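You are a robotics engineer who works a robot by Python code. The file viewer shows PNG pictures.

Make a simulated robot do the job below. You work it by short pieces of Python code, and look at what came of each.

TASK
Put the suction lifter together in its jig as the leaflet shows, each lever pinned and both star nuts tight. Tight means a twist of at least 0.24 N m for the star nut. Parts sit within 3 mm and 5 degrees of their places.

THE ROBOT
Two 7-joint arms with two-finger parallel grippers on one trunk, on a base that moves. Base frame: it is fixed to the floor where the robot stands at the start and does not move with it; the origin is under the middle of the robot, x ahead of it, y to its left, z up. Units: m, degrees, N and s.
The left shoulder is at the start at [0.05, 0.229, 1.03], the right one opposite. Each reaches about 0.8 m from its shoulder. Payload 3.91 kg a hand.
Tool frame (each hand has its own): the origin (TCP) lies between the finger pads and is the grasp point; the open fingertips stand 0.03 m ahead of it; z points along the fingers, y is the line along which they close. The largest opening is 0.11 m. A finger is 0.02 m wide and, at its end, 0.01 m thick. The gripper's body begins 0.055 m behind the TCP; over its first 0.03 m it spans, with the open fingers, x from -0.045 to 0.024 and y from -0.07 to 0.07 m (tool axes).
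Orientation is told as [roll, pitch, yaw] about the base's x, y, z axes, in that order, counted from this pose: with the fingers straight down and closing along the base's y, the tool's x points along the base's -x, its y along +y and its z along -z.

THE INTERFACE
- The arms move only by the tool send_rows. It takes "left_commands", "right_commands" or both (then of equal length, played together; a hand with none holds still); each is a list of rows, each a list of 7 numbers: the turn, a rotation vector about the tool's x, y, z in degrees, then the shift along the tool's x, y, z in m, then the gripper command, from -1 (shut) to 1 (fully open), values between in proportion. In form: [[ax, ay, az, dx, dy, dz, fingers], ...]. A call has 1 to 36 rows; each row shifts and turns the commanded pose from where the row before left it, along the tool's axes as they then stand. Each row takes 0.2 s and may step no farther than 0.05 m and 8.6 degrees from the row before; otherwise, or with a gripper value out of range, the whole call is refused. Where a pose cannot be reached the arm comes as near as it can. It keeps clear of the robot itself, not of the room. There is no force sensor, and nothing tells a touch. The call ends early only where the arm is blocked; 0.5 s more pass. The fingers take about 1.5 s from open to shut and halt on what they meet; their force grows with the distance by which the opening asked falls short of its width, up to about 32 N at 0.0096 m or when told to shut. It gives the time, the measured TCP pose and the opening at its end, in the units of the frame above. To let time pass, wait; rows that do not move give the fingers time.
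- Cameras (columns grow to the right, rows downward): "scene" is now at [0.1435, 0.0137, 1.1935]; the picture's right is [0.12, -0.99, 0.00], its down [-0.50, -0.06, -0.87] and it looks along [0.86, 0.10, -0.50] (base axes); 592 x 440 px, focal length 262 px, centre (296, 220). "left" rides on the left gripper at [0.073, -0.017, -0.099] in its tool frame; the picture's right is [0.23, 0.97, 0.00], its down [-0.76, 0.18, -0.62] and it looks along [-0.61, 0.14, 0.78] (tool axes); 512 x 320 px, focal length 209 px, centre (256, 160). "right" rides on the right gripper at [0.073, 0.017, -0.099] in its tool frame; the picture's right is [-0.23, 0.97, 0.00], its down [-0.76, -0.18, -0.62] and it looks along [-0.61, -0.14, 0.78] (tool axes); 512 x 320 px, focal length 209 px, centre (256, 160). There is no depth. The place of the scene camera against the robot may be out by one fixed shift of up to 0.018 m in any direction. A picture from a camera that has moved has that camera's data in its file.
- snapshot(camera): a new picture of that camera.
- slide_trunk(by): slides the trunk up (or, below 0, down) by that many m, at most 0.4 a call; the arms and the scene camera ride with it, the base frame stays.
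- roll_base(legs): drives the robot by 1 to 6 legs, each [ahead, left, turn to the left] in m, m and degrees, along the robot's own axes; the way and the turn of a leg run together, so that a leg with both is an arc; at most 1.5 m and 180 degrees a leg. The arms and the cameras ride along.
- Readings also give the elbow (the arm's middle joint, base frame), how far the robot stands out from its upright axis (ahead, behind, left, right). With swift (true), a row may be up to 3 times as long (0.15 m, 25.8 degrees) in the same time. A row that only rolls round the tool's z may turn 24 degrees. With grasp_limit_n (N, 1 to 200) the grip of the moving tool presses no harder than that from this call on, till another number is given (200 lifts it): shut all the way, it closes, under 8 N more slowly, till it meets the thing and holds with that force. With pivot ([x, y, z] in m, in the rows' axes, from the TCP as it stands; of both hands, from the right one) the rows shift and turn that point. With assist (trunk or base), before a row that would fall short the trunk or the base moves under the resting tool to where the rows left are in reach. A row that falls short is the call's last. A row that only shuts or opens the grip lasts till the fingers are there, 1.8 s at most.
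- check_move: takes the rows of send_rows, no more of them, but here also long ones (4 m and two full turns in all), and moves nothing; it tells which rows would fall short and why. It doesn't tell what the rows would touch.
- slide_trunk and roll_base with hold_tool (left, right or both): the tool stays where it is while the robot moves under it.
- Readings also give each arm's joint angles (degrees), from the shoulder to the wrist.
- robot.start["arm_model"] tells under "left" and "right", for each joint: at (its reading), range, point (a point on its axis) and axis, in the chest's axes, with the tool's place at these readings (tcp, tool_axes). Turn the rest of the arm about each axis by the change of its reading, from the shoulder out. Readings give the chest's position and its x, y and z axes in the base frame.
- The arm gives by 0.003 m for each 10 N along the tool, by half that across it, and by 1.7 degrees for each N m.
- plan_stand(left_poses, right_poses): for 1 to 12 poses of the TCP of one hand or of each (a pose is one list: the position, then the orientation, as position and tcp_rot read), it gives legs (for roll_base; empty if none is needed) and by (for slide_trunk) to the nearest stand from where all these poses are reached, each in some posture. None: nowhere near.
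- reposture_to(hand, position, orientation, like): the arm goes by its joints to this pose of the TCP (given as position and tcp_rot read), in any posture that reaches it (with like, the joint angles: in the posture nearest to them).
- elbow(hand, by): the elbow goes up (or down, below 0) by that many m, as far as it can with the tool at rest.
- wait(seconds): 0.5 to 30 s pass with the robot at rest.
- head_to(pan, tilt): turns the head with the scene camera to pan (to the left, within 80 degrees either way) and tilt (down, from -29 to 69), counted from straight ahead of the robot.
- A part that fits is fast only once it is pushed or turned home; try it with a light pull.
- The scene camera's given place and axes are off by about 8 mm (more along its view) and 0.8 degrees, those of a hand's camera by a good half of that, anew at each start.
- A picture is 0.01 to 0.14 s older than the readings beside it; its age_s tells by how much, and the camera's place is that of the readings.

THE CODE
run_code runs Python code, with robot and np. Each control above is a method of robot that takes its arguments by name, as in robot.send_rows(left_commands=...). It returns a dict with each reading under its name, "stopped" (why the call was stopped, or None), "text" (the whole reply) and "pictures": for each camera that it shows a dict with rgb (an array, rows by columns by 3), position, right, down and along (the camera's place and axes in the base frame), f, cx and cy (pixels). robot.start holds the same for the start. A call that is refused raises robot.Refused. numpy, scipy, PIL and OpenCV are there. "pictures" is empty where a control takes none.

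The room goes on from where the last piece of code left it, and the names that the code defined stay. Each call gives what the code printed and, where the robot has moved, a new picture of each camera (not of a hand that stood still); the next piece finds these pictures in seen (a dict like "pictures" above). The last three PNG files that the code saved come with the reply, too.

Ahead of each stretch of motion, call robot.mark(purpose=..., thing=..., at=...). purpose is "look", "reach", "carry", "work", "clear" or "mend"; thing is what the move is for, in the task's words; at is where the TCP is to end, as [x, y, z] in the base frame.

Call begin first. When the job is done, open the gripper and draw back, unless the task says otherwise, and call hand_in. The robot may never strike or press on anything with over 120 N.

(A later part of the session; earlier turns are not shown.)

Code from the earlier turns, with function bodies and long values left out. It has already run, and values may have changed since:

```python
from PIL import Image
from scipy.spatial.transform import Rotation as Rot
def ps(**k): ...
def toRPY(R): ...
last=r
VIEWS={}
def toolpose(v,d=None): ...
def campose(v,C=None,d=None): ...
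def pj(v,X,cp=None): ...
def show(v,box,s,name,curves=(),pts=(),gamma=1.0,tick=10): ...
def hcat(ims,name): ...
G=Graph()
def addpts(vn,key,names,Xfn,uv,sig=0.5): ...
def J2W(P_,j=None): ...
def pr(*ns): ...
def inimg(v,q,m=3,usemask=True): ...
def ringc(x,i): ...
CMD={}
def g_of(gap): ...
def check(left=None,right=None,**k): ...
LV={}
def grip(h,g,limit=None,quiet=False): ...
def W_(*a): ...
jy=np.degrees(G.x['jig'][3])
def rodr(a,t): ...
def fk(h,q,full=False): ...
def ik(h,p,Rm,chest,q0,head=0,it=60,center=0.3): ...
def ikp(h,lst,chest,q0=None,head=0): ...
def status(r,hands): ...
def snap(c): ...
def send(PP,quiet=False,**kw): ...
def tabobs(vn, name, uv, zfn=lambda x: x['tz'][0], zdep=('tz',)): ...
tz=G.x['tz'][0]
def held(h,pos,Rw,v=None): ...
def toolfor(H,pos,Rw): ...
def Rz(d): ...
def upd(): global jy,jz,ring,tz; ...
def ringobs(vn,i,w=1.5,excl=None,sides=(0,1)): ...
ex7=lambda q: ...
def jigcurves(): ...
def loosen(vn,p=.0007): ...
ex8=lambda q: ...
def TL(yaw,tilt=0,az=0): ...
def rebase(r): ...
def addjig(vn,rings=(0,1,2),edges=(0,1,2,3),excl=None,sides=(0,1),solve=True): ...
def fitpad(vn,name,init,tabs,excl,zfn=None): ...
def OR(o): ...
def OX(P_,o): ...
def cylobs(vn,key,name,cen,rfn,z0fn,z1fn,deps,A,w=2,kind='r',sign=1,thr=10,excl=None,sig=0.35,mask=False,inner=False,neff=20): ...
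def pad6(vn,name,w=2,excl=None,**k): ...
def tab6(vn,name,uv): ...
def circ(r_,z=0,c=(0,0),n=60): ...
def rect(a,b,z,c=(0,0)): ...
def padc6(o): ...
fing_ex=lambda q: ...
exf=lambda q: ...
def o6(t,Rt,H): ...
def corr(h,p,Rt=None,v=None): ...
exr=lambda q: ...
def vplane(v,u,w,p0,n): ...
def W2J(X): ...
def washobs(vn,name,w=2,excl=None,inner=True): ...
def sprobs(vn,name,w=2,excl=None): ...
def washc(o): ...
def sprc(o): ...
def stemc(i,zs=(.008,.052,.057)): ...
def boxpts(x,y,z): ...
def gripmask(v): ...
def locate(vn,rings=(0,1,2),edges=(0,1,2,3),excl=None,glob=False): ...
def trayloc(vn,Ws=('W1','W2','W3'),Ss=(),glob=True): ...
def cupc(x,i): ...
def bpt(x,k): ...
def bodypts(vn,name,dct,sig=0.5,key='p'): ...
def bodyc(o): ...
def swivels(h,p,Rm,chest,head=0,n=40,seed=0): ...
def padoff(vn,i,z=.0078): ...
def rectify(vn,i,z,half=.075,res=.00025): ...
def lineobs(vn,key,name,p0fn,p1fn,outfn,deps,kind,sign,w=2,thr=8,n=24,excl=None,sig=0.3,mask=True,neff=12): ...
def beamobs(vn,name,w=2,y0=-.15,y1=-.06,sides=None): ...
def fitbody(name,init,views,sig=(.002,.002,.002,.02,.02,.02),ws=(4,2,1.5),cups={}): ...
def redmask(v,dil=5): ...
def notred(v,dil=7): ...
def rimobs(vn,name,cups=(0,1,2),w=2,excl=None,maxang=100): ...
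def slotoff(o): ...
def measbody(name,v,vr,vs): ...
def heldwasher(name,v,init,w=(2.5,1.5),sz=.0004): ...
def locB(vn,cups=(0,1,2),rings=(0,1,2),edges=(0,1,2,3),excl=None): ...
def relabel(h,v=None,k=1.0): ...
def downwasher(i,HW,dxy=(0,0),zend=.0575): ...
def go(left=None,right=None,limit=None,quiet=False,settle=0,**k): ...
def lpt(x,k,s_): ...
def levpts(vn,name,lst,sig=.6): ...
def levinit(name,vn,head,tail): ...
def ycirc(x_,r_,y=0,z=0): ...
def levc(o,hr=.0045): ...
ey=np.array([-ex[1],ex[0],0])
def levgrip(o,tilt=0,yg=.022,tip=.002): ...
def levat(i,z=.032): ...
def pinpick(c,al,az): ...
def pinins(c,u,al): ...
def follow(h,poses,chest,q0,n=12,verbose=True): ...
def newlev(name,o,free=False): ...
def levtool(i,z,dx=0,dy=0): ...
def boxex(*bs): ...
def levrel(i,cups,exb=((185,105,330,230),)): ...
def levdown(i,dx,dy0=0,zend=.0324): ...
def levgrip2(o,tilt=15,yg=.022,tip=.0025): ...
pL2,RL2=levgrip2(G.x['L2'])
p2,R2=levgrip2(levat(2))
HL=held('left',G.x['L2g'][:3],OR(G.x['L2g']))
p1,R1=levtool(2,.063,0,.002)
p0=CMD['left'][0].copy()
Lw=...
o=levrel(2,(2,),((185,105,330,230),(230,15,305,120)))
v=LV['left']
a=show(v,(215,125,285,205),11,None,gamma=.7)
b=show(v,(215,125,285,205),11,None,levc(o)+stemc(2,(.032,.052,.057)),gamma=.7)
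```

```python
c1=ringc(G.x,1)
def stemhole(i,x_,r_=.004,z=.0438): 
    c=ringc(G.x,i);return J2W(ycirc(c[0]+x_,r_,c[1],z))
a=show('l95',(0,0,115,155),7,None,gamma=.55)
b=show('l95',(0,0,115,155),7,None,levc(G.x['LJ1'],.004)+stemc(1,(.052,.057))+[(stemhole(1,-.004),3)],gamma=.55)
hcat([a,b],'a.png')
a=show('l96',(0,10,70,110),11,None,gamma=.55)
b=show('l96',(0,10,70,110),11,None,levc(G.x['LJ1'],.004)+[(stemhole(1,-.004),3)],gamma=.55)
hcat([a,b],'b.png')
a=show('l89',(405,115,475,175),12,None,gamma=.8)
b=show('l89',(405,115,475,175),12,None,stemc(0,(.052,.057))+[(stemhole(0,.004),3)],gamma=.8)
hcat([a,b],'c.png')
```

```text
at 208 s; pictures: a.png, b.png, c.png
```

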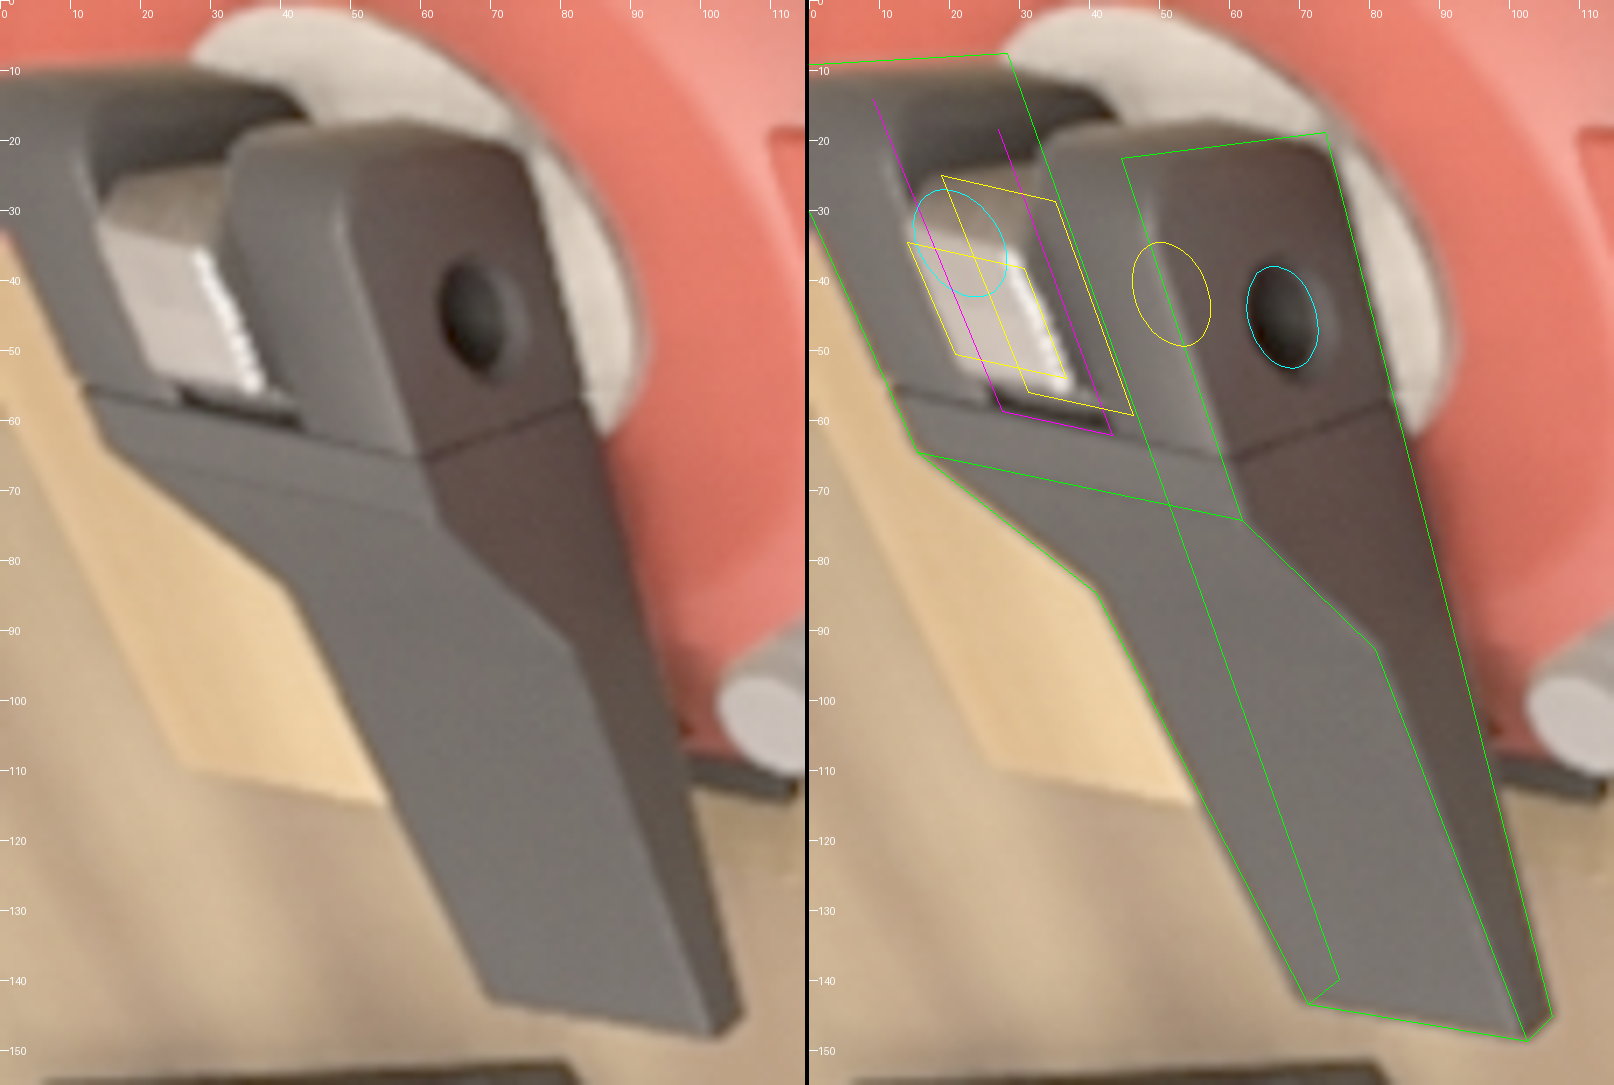

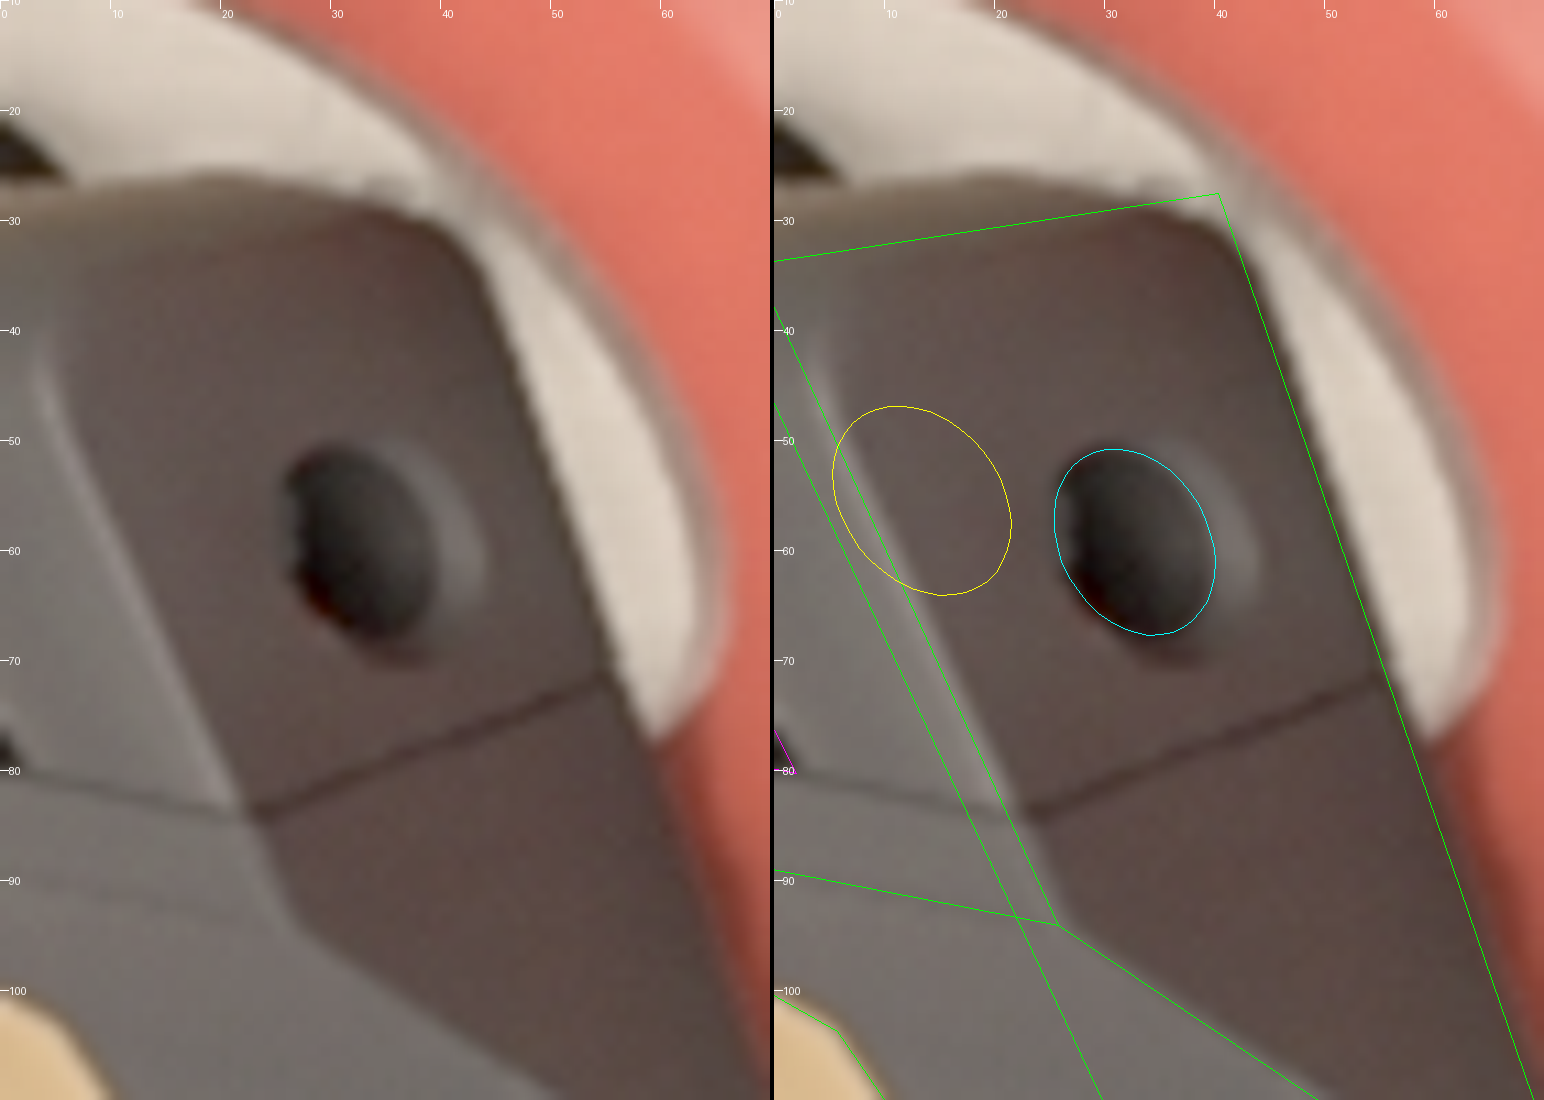

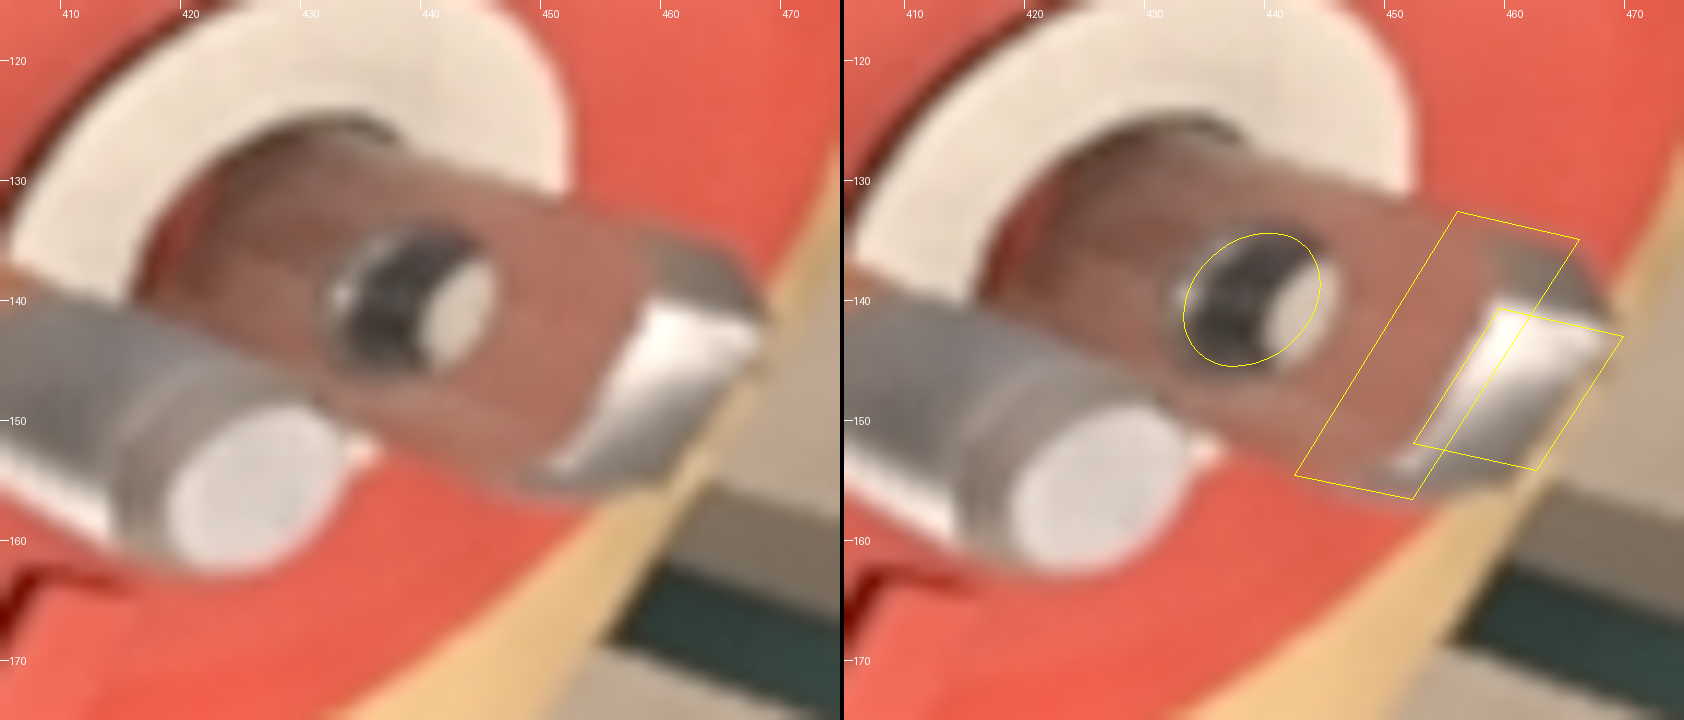

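```python
def lpt(x,k,s_):
    w,hz,top,ys,yt,yk,zk,ye,ze,sw,yf=x['levd']
    return np.array({'tail':[s_*w,ye,ze],'tailb':[s_*w,ye,0],'knee':[s_*w,yk,zk],'top':[s_*w,yt,top],'slot':[s_*w,ys,top],'slotb':[s_*w,ys,0],'sin':[s_*sw,ys,top],'hole':[s_*w,0,hz]}[k])
print(G.pr['levd'])
for k in [k for k in G.F if isinstance(k,tuple) and k[1] in('L1p','L2p','L3p')]: G.F.pop(k)
levpts('l95','LJ1',[('slot-',(60.5,65.3)),('slotb-',(82.8,57.2)),('top-',(62.5,74.3)),('knee-',(81.7,92.3)),('tail-',(101.8,148.8)),('tailb-',(106,145)),('slot+',(11.5,55.3)),('top+',(15,64.3)),('knee+',(40.3,83.5)),('tail+',(69.8,143)),('sin+',(25.7,57.5)),('sin-',(42.6,61.2)),('hole-',(69,46))],.4)
levpts('l96','LJ1',[('slot-',(22.5,84.5)),('slotb-',(55,71.5)),('top-',(26.7,94.3)),('hole-',(34.8,60.2))],.4)
levpts('l89','LJ1',[('slot',(238.2,114.5)),('slot',(279.6,122.3)),('top',(237.6,122.8)),('top',(278,131)),('sin',(253.2,117.0)),('sin',(268.0,119.7)),('tail',(252.6,206.2))],.35)
levpts('l96','LJ0',[('slot',(236.4,127.4)),('slot',(279.0,135.5)),('top',(236.0,134.6)),('top',(277.0,142.7)),('sin',(251.6,130.3)),('sin',(267.0,133.2)),('tail',(252.5,197.6))],.35)
G.solve(free=['levd','LJ1','LJ0','L1g','L2g','L3g','v_l95','v_l96','v_l89','v_l87','v_l94','v_l99']);G.report('LJ');G.report('gp');pr('levd')
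for n,i in(('LJ0',0),('LJ1',1)):
    o=G.x[n];print(n,((W2J(o[:3])-ringc(G.x,i))*1000).round(2),(np.degrees(o[3:])-[0,0,jy]).round(2),G.sd[n][:3]*1000)
HL=held('left',G.x['L2g'][:3],OR(G.x['L2g']),VIEWS['l99']);print(HL[0])
o=levrel(2,(2,),((185,105,330,230),(230,15,305,120)));v=LV['left']
a=show('l95',(0,0,115,155),6,None,levc(G.x['LJ1'],.005)+stemc(1,(.052,.057)),gamma=.55)
b=show(v,(215,125,285,205),11,None,levc(o)+stemc(2,(.032,.052,.057)),gamma=.7)
hcat([a,b],'a.png')
```

```text
(array([ 0.0125,  0.013 ,  0.025 ,  0.009 ,  0.014 ,  0.03  ,  0.011 ,  0.08  ,  0.005 ,  0.0046, -0.013 ]), array([0.005, 0.005, 0.005, 0.005, 0.005, 0.005, 0.005, 0.005, 0.005, 0.005, 0.005]))
('l95', 'LJ1p') 26 rms 1.47 med 0.00
('l96', 'LJ1p') 8 rms 0.29 med -0.15
('l89', 'LJ1p') 14 rms 1.30 med -0.00
('l96', 'LJ0p') 14 rms 1.13 med 0.09
('l87', 'L3gp') 14 rms 1.35 med -0.11
('l94', 'L1gp') 14 rms 1.15 med 0.16
('l99', 'L2gp') 12 rms 1.45 med 0.14
levd [ 0.0126  0.0099  0.0218  0.0086  0.0136  0.0292  0.0107  0.0826  0.0059  0.0044 -0.013 ] +- [0.0001 0.0003 0.0003 0.0002 0.0002 0.0003 0.0003 0.0003 0.0003 0.0001 0.005 ]
LJ0 [ 0.56  0.49 33.  ] [ 0.02 -0.25 -0.2 ] [0.2512 0.4591 0.6489]
LJ1 [-0.39  0.08 33.49] [-0.08 -0.52 -0.31] [0.1652 0.1865 0.3033]
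[-0.0212 -0.0003  0.0276]
l100 n 87 mad 0.24 d [ 0.1 -0.3  0.8] sd [0.1 0.1 0.1] pose [ 0.7863 -0.108   0.9304] ('off cmd', array([-1.1, -0.4, -1.1]))
lever in jig rel stem [-1.07 -2.89 62.05] [   0.0023    0.1675 -180.0128]
at 208 s; pictures: a.png
```

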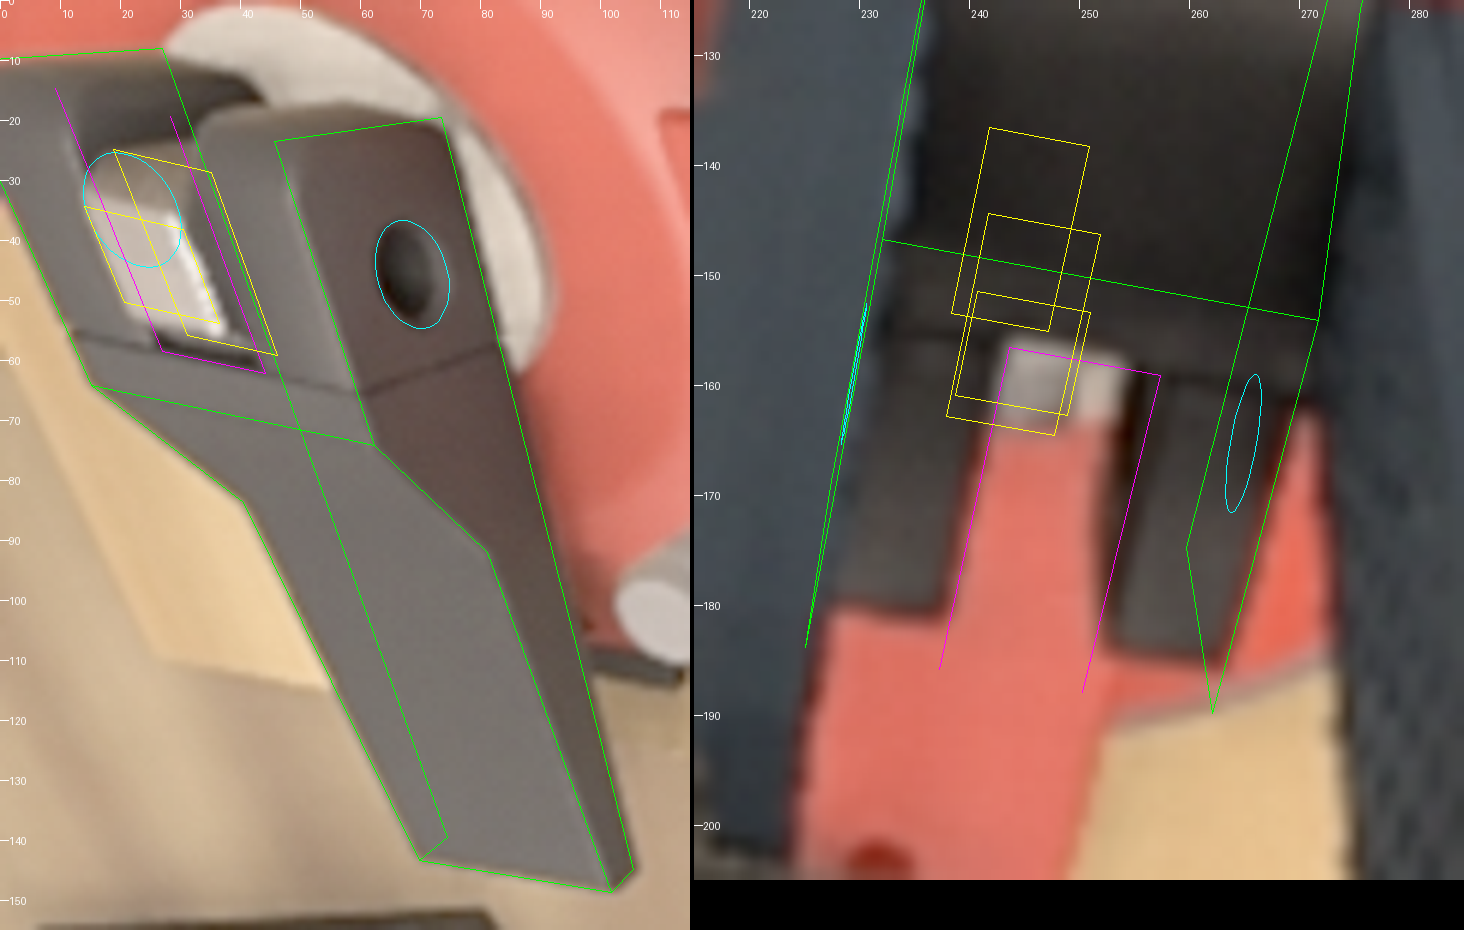

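```python
levdown(2,.0002,.0003,zend=.0326)
o=levrel(2,(2,),((185,105,330,230),(230,15,305,120)));v=LV['left']
a=show(v,(215,125,285,205),11,None,levc(o)+stemc(2,(.052,.057)),gamma=.7)
b=show(LV['scene'],(345,265,430,315),11,None,levc(o),gamma=.7)
hcat([a,b],'a.png')
```

```text
left pos [ 0.7861 -0.1049  0.9018] rpy [ 0.2 15.1 92.9] gap 0.0255 | off cmd mm [-1.9 -0.  -0.3] deg [-0.19  0.34  0.02] 
   joints [90.0, -7.3, -94.3, 63.1, -83.3, 71.8, -17.8] elbow [0.6664, 0.2209, 1.1063]
t 210.3 stopped None chest [0.3108, 0.0509, 1.1071] views ['s101', 'l101']
l101 n 83 mad 0.25 d [0.7 0.3 0.9] sd [0.1 0.1 0.1] pose [ 0.7869 -0.1047  0.9027] ('off cmd', array([-1.1,  0.2,  0.6]))
lever in jig rel stem [-0.29  0.29 34.31] [  -0.1535    0.1053 -179.9753]
at 210 s; pictures: scene, left, a.png
```

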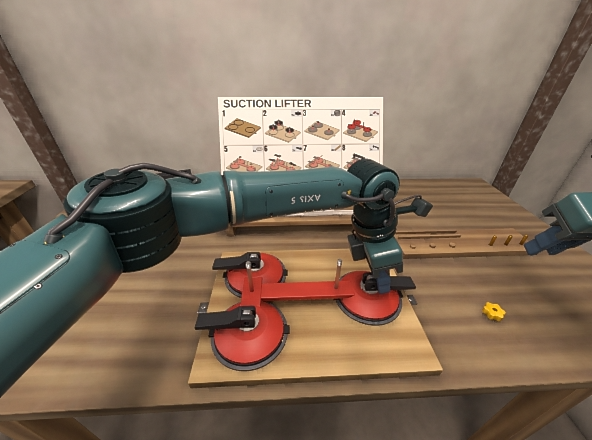

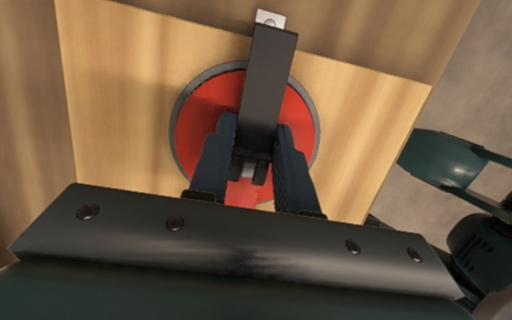

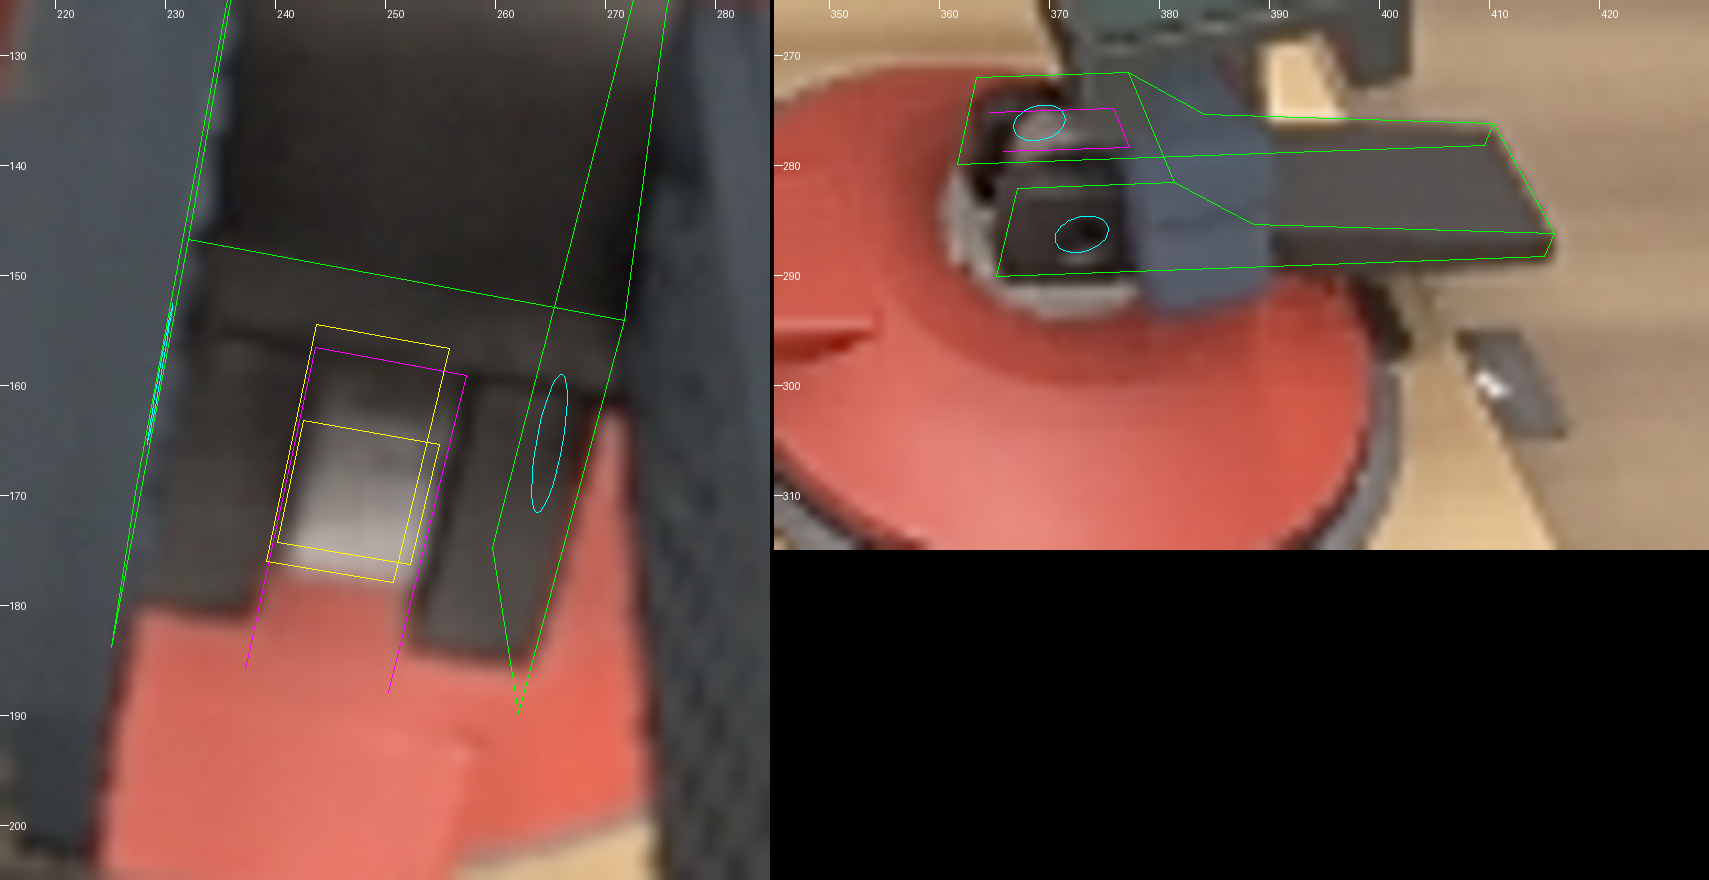

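```python
p0=CMD['left'][0].copy()
go(left=[(p0-.0006*ey+[0,0,.0006],None,None)],settle=1,quiet=True)
robot.mark(purpose='clear',thing='lever',at=(CMD['left'][0]+[0,0.0,.09]).tolist())
grip('left',g_of(.042))
o=levrel(2,(2,),((185,105,330,230),(230,15,305,120)));v=LV['left']
a=show(v,(205,10,315,200),5,None,levc(o)+stemc(2,(.052,.057)),gamma=.7)
b=show(LV['scene'],(345,265,430,315),11,None,levc(o),gamma=.7)
hcat([a,b],'a.png')
```

```text
left pos [ 0.7868 -0.1059  0.9021] rpy [ 0.1 15.  92.7] gap 0.0415 | off cmd mm [-1.2 -0.5 -0.5] deg [-0.08  0.18 -0.07] 
   joints [90.1, -7.6, -94.4, 62.8, -83.3, 71.8, -17.9] elbow [0.6633, 0.2189, 1.1059]
t 211.4 stopped None chest [0.3109, 0.0509, 1.1071] views ['s103', 'l103']
l103 n 80 mad 0.24 d [0.7 0.5 0.5] sd [0.1 0.1 0.1] pose [ 0.7875 -0.1054  0.9026] ('off cmd', array([-0.5,  0. , -0.1]))
lever in jig rel stem [ 0.43 -0.47 34.2 ] [  -0.0412   -0.0941 -179.9959]
at 211 s; pictures: scene, left, a.png
```

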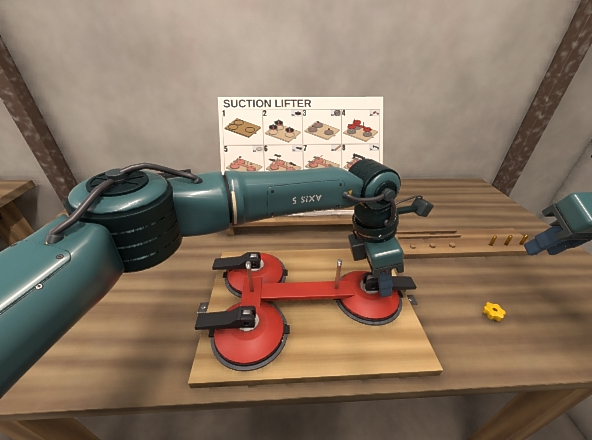

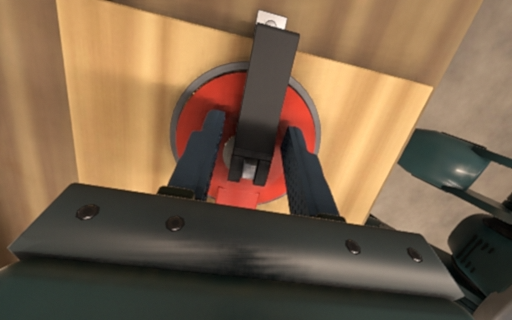

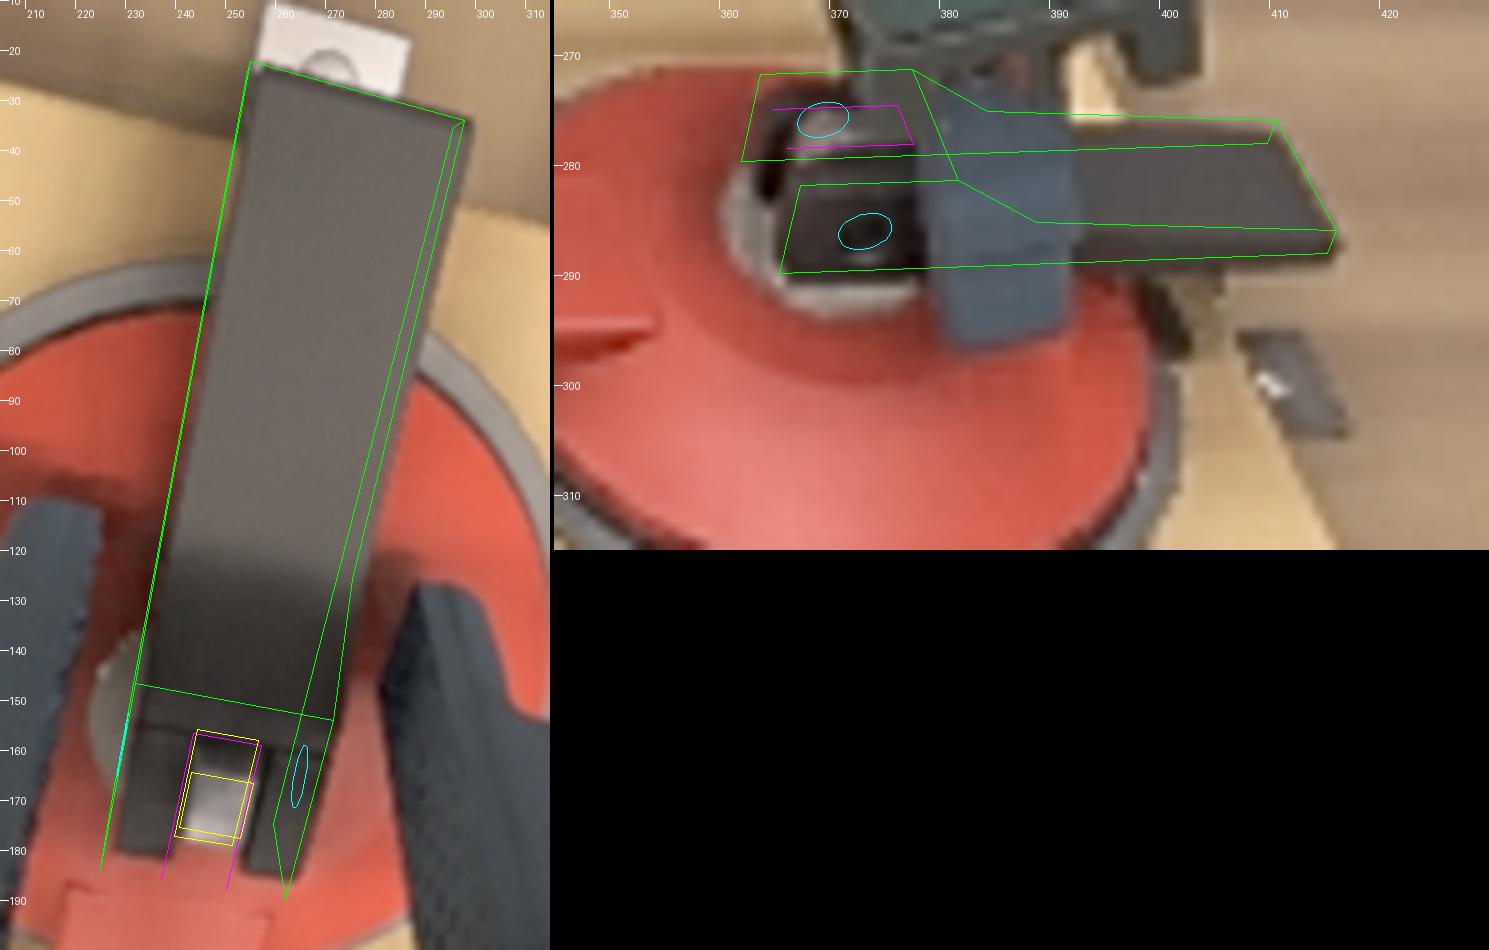

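```python
t,Rt=toolpose(VIEWS['l103']);G.var('LJ2',o6(t,Rt,HL),[.001]*3+[.01]*3)
c=np.array([1.235,.495,.855])
ims=[]
for vn in('s54','s99','s86','s13','l1'):
    q=pj(VIEWS[vn],c);print(vn,q,campose(VIEWS[vn])[0])
def crop(vn,c,hw,hh,s,curves=(),g=.55,pts=()):
    q=pj(VIEWS[vn],c);return show(vn,(q[0]-hw,q[1]-hh,q[0]+hw,q[1]+hh),s,None,curves,pts,gamma=g)
def vcat(ims,name):
    W=max(i.width for i in ims);H=sum(i.height for i in ims)+4*(len(ims)-1);o=Image.new('RGB',(W,H));y=0
    for i in ims: o.paste(i,(0,y));y+=i.height+4
    o.save(name);return o
vcat([crop('s54',c,50,20,14),crop('s97' if 0 else 's94',c,50,20,14)],'a.png')
best=[]
for k,v in VIEWS.items():
    if k[0]=='s': continue
    t,Rc=campose(v);Y=(c-t)@Rc
    if Y[2]>0.05:
        q=pj(v,c)
        if inimg(v,q[None],5,True)[0]: best.append((round(Y[2],2),k,q.round()))
print(sorted(best,key=lambda a:a[0])[:10])
```

```text
s54 [193.4111 205.3091] [0.5807 0.2002 1.2601]
s99 [162.9782 185.4707] [0.4472 0.0555 1.2656]
s86 [126.7398 208.3108] [0.5867 0.0068 1.2684]
s13 [111.3229 206.1462] [ 0.5879 -0.0352  1.2613]
l1 [337.1174 198.4224] [0.838  0.1627 1.2586]
[]
at 211 s; pictures: a.png
```

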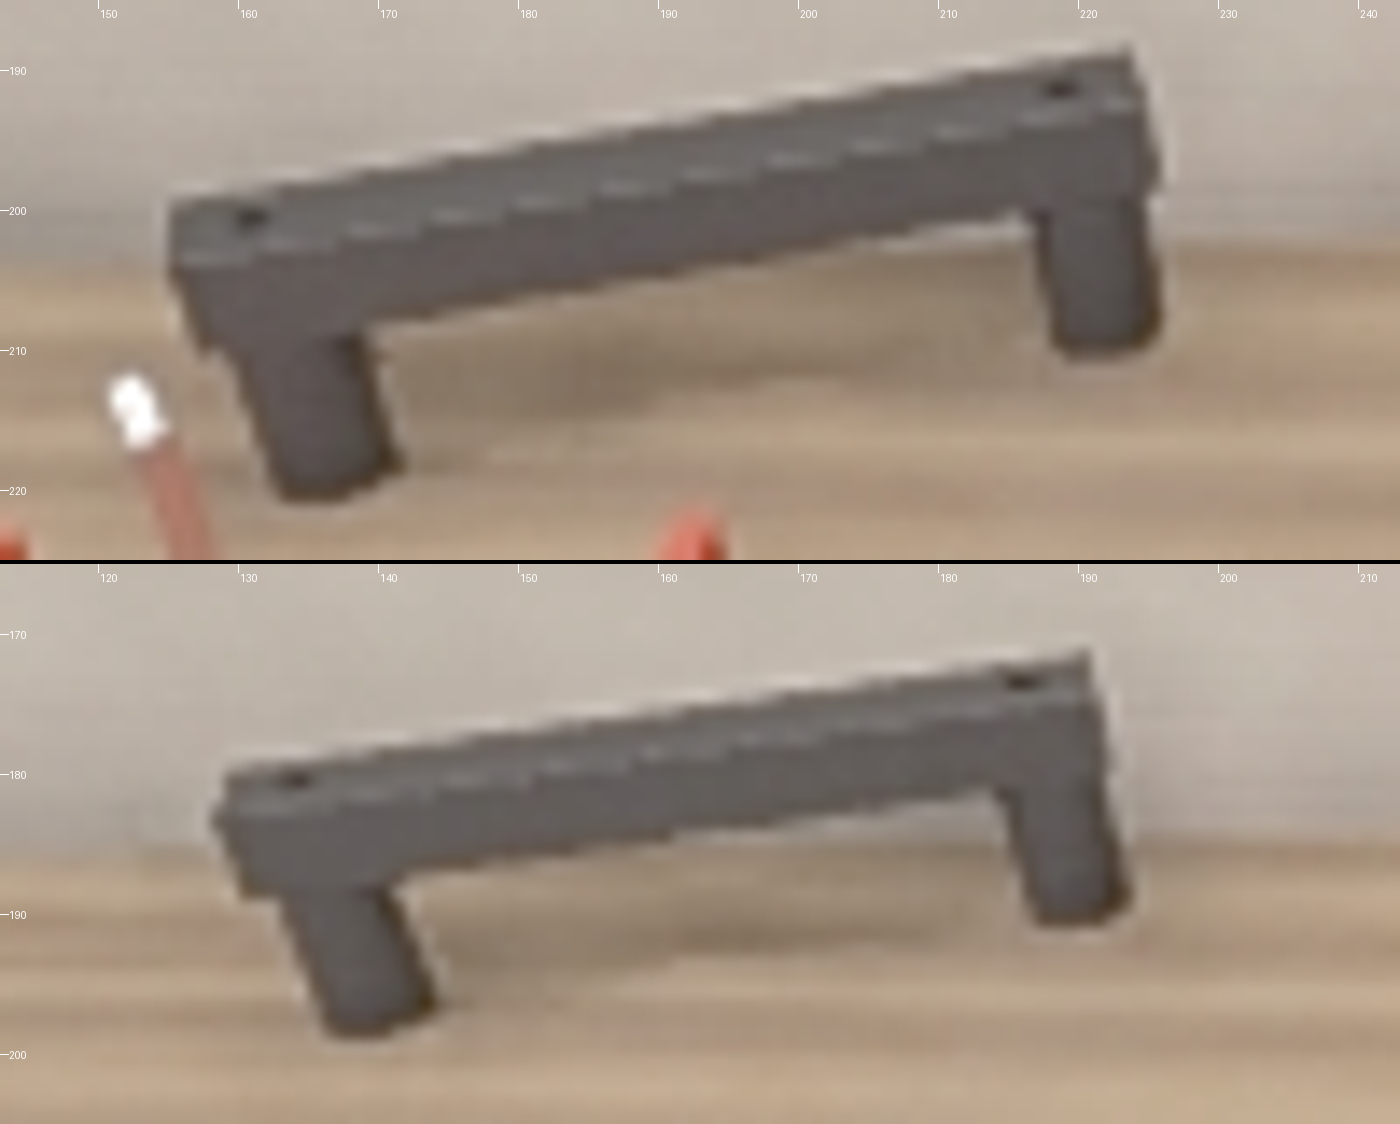

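```python
G.var('hand',[.092,.012,.038,.058,.011],[.01]*5)   # half length, half width, bar bottom, bar top, leg radius
G.var('H0',[1.235,.495,tz,0,0,np.radians(18)],[.03,.03,.0003,.002,.002,.3])
def hpt(x,k):
    L_,w,zb,zt,r_=x['hand'];n,sx,sy=k
    return np.array({'t':[sx*w,sy*L_,zt],'b':[sx*w,sy*L_,zb],'hole':[0,sy*.0798,zt],'foot':[0,sy*.0798,0]}[n])
def hpts(vn,name,lst,sig=.4): addpts(vn,name+'p',[name,'hand'],lambda x:OX([hpt(x,k) for k,u in lst],x[name]),[u for k,u in lst],sig)
def handc(o):
    L_,w,zb,zt,r_=G.x['hand'];C=[(OX(rect(w,L_,zt),o),0),(OX(rect(w,L_,zb),o),0)]
    for s_ in(1,-1): C+=[(OX(circ(r_,0,(0,s_*.0798)),o),1),(OX(circ(.0045,zt,(0,s_*.0798)),o),2)]
    return C
hpts('s54','H0',[(('hole',0,1),(160.9,200.5)),(('hole',0,-1),(218.6,191.3)),(('t',1,1),(155.2,199.3)),(('t',-1,1),(155,204.2)),(('b',-1,1),(157.3,210.5)),(('t',1,-1),(223.6,188.2)),(('t',-1,-1),(224.7,192.4)),(('b',-1,-1),(225.9,198.3)),(('foot',0,1),(166.7,218.3)),(('foot',0,-1),(222,208.3))])
hpts('s94','H0',[(('hole',0,1),(134,180.4)),(('hole',0,-1),(185.8,173.4)),(('t',1,1),(129.2,179.6)),(('t',-1,1),(128.2,183.0)),(('b',-1,1),(130.3,188.8)),(('t',1,-1),(190.6,171.2)),(('t',-1,-1),(191.2,174.2)),(('b',-1,-1),(192.3,179.7)),(('foot',0,1),(139.8,196.9)),(('foot',0,-1),(190,189.1))])
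G.solve(free=['H0','hand','v_s94']);G.report('H0');pr('H0','hand');print(np.degrees(G.x['H0'][5]))
vcat([crop('s54',c,50,20,12,handc(G.x['H0'])),crop('s86',c,50,20,12,handc(G.x['H0']))],'a.png')
o=G.x['H0'];hy=np.degrees(o[5])
for yaw in(hy+90,hy-90):
    ps(left_poses=[[*OX([0,0,.07],o),0,0,yaw]])
```

```text
('s54', 'H0p') 20 rms 0.37 med 0.02
('s94', 'H0p') 20 rms 0.31 med -0.13
H0 [1.2469 0.5007 0.8196 0.0002 0.0001 0.3709] +- [0.0012 0.0006 0.0003 0.0019 0.002  0.0077]
hand [0.0952 0.0136 0.0398 0.0606 0.011 ] +- [0.0004 0.0009 0.001  0.0007 0.01  ]
21.25130119848135
legs: None
by: None
legs: None
by: None
at 211 s; pictures: scene, a.png
```

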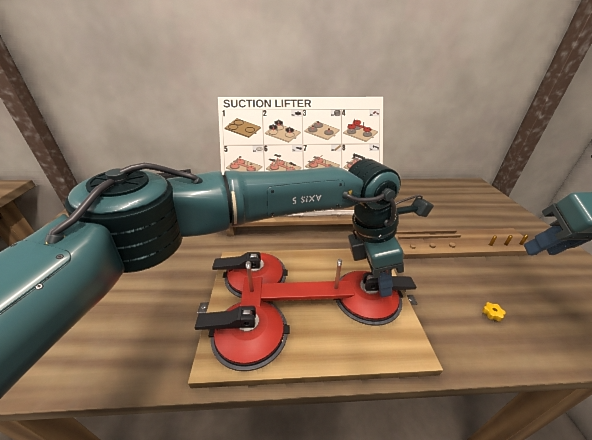

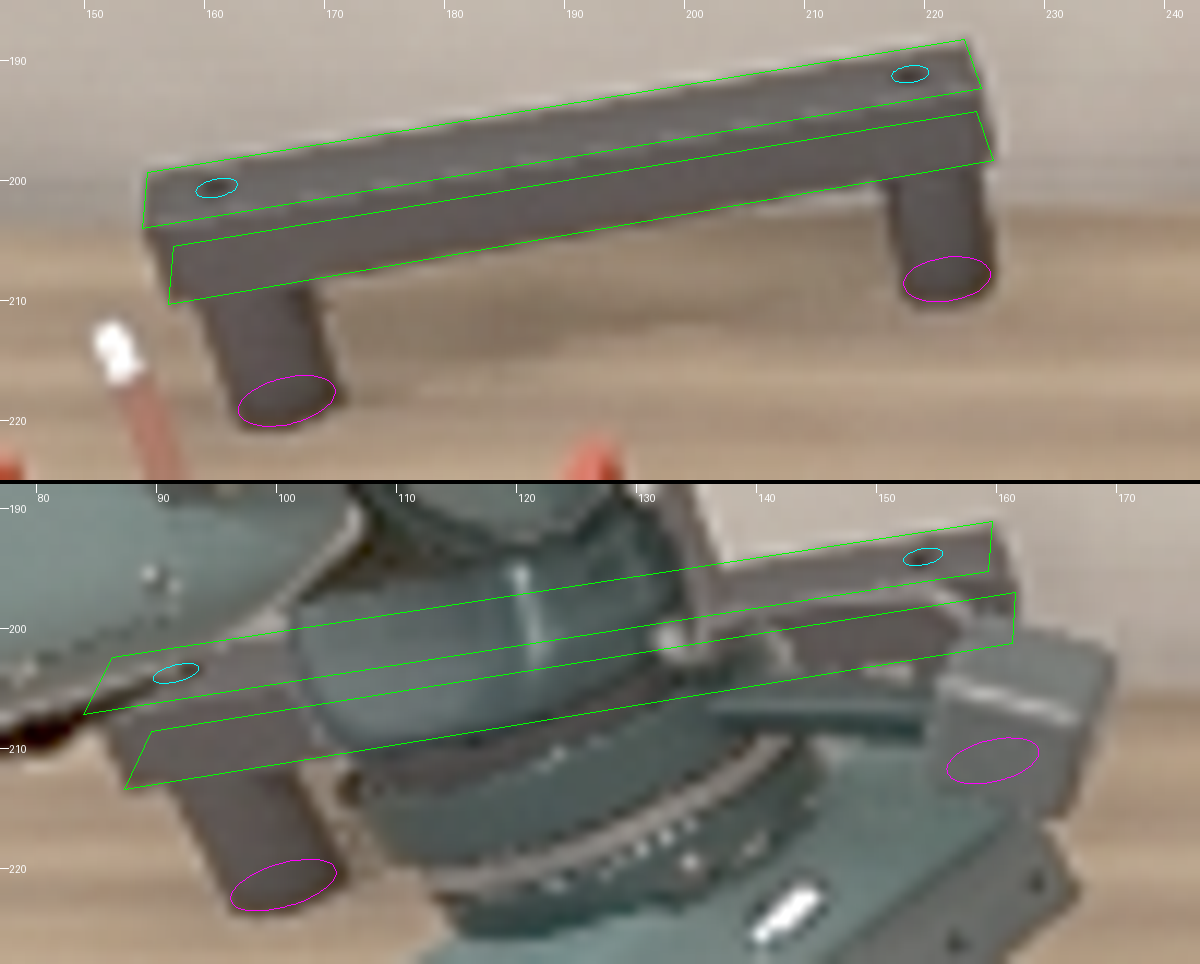

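```python
o=G.x['H0'];hy=np.degrees(o[5])
def pz(p,Rt): return [*np.round(p,4).tolist(),*np.round(toRPY(Rt),2).tolist()]
def ps2(h,poses):
    r=robot.plan_stand(**{h+'_poses':poses});return r.get('legs'),r.get('by')
for x in(1.10,1.13,1.16,1.19,1.22):
    print(x,ps2('left',[[x,.5,.89,0,0,hy+90]]))
for t in(20,30,45,60):
    Rt=TL(hy+90,t,hy-90);c=OX([0,.02,.045],o);print('lean along bar',t,ps2('left',[pz(c-.024*Rt[:,2],Rt)]))
for t in(10,20,30,40):
    Rt=TL(hy+90,t,hy);c=OX([0,0,.045],o);print('lean across',t,ps2('left',[pz(c-.024*Rt[:,2],Rt)]))
print(robot.start['text'][:1500])
```

```text
1.1 ([[0.075, 0.3, 0.0], [0.0, 0.0, -60.0]], 0.0)
1.13 ([[0.075, 0.3, 0.0], [0.0, 0.0, -60.0]], 0.0)
1.16 ([[0.075, 0.3, 0.0], [0.0, 0.0, -60.0]], 0.0)
1.19 (None, None)
1.22 (None, None)
lean along bar 20 (None, None)
lean along bar 30 (None, None)
lean along bar 45 (None, None)
lean along bar 60 (None, None)
lean across 10 (None, None)
lean across 20 ([[0.075, 0.3, 0.0], [0.0, 0.0, -60.0]], 0.0)
lean across 30 ([[0.075, 0.3, 0.0], [0.0, 0.0, -60.0]], 0.0)
lean across 40 ([[0.075, 0.3, 0.0], [0.0, 0.0, -60.0]], -0.1)
t: 0.0
left_position: [0.5311, 0.1768, 1.1633]
left_tcp_rot: [-0.1, 0.0, 0.0]
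left_finger_gap: 0.1098
left_joint angles: [128.8, 15.6, -103.8, 43.2, -61.7, 115.2, -150.5]
left_elbow: [0.289, 0.2934, 1.2188]
right_position: [0.3811, -0.2249, 1.1003]
right_tcp_rot: [-0.1, 0.0, 0.0]
right_finger_gap: 0.1102
right_joint angles: [123.6, 48.6, -84.0, 100.3, -60.2, 115.2, -120.2]
right_elbow: [0.2294, -0.4504, 1.1515]
trunk travel left (down, up): [-0.25, 0.253]
robot x, y, heading: [-0.0009, -0.0005, 0.1]
stands out: [0.578, 0.295, 0.361, 0.513]
chest position: [-0.0003, 0.0005, 1.0301]
chest axes: [[1.0, 0.0, 0.0], [0.0, 1.0, 0.0], [0.0, 0.0, 1.0]]
head pan, tilt: [6.9, 30.1]
at 211 s; pictures: scene
```

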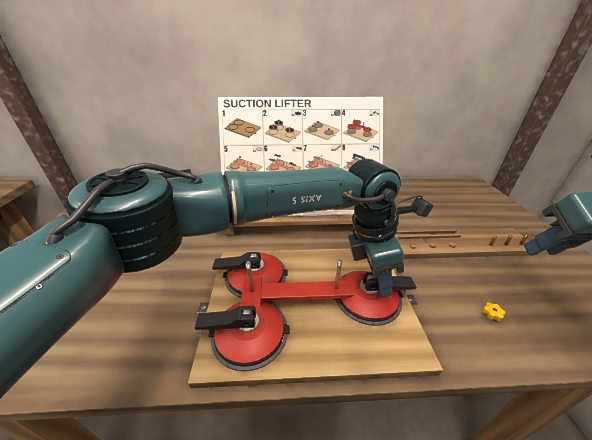

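```python
c=np.array([.950,-.4775,.85]);best=[]
for k,v in VIEWS.items():
    t,Rc=campose(v);Y=(c-t)@Rc
    if Y[2]>0.05:
        q=pj(v,c)
        if inimg(v,q[None],15,k[0]!='s')[0]: best.append((round(Y[2],3),k,q.round().tolist(),t.round(2).tolist(),'v_'+k in G.x))
for b in sorted(best,key=lambda a:a[0])[:16]: print(b)
vcat([crop('r34',c,75,40,8,g=.8),crop('r47',c,75,40,8,g=.8)],'a.png')
```

```text
(np.float64(0.118), 'r43', [486.0, 89.0], [1.02, -0.36, 0.97], True)
(np.float64(0.139), 'r41', [451.0, 74.0], [1.02, -0.36, 0.99], True)
(np.float64(0.164), 'r49', [251.0, 179.0], [1.06, -0.5, 0.97], True)
(np.float64(0.188), 'r47', [249.0, 154.0], [1.06, -0.5, 1.0], True)
(np.float64(0.247), 'r86', [320.0, 73.0], [0.92, -0.42, 1.12], False)
(np.float64(0.531), 's44', [511.0, 282.0], [0.59, -0.03, 1.25], False)
(np.float64(0.531), 's45', [511.0, 282.0], [0.59, -0.03, 1.25], False)
(np.float64(0.532), 's37', [511.0, 282.0], [0.59, -0.03, 1.25], False)
(np.float64(0.532), 's38', [511.0, 282.0], [0.59, -0.03, 1.25], False)
(np.float64(0.532), 's39', [511.0, 282.0], [0.59, -0.04, 1.25], False)
(np.float64(0.533), 's29', [511.0, 283.0], [0.59, -0.03, 1.26], False)
(np.float64(0.533), 's30', [510.0, 283.0], [0.59, -0.04, 1.26], True)
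(np.float64(0.533), 's31', [510.0, 283.0], [0.59, -0.04, 1.26], False)
(np.float64(0.533), 's33', [511.0, 283.0], [0.59, -0.03, 1.26], False)
(np.float64(0.533), 's41', [510.0, 283.0], [0.59, -0.03, 1.26], False)
(np.float64(0.533), 's43', [510.0, 283.0], [0.59, -0.03, 1.26], False)
at 211 s; pictures: a.png
```

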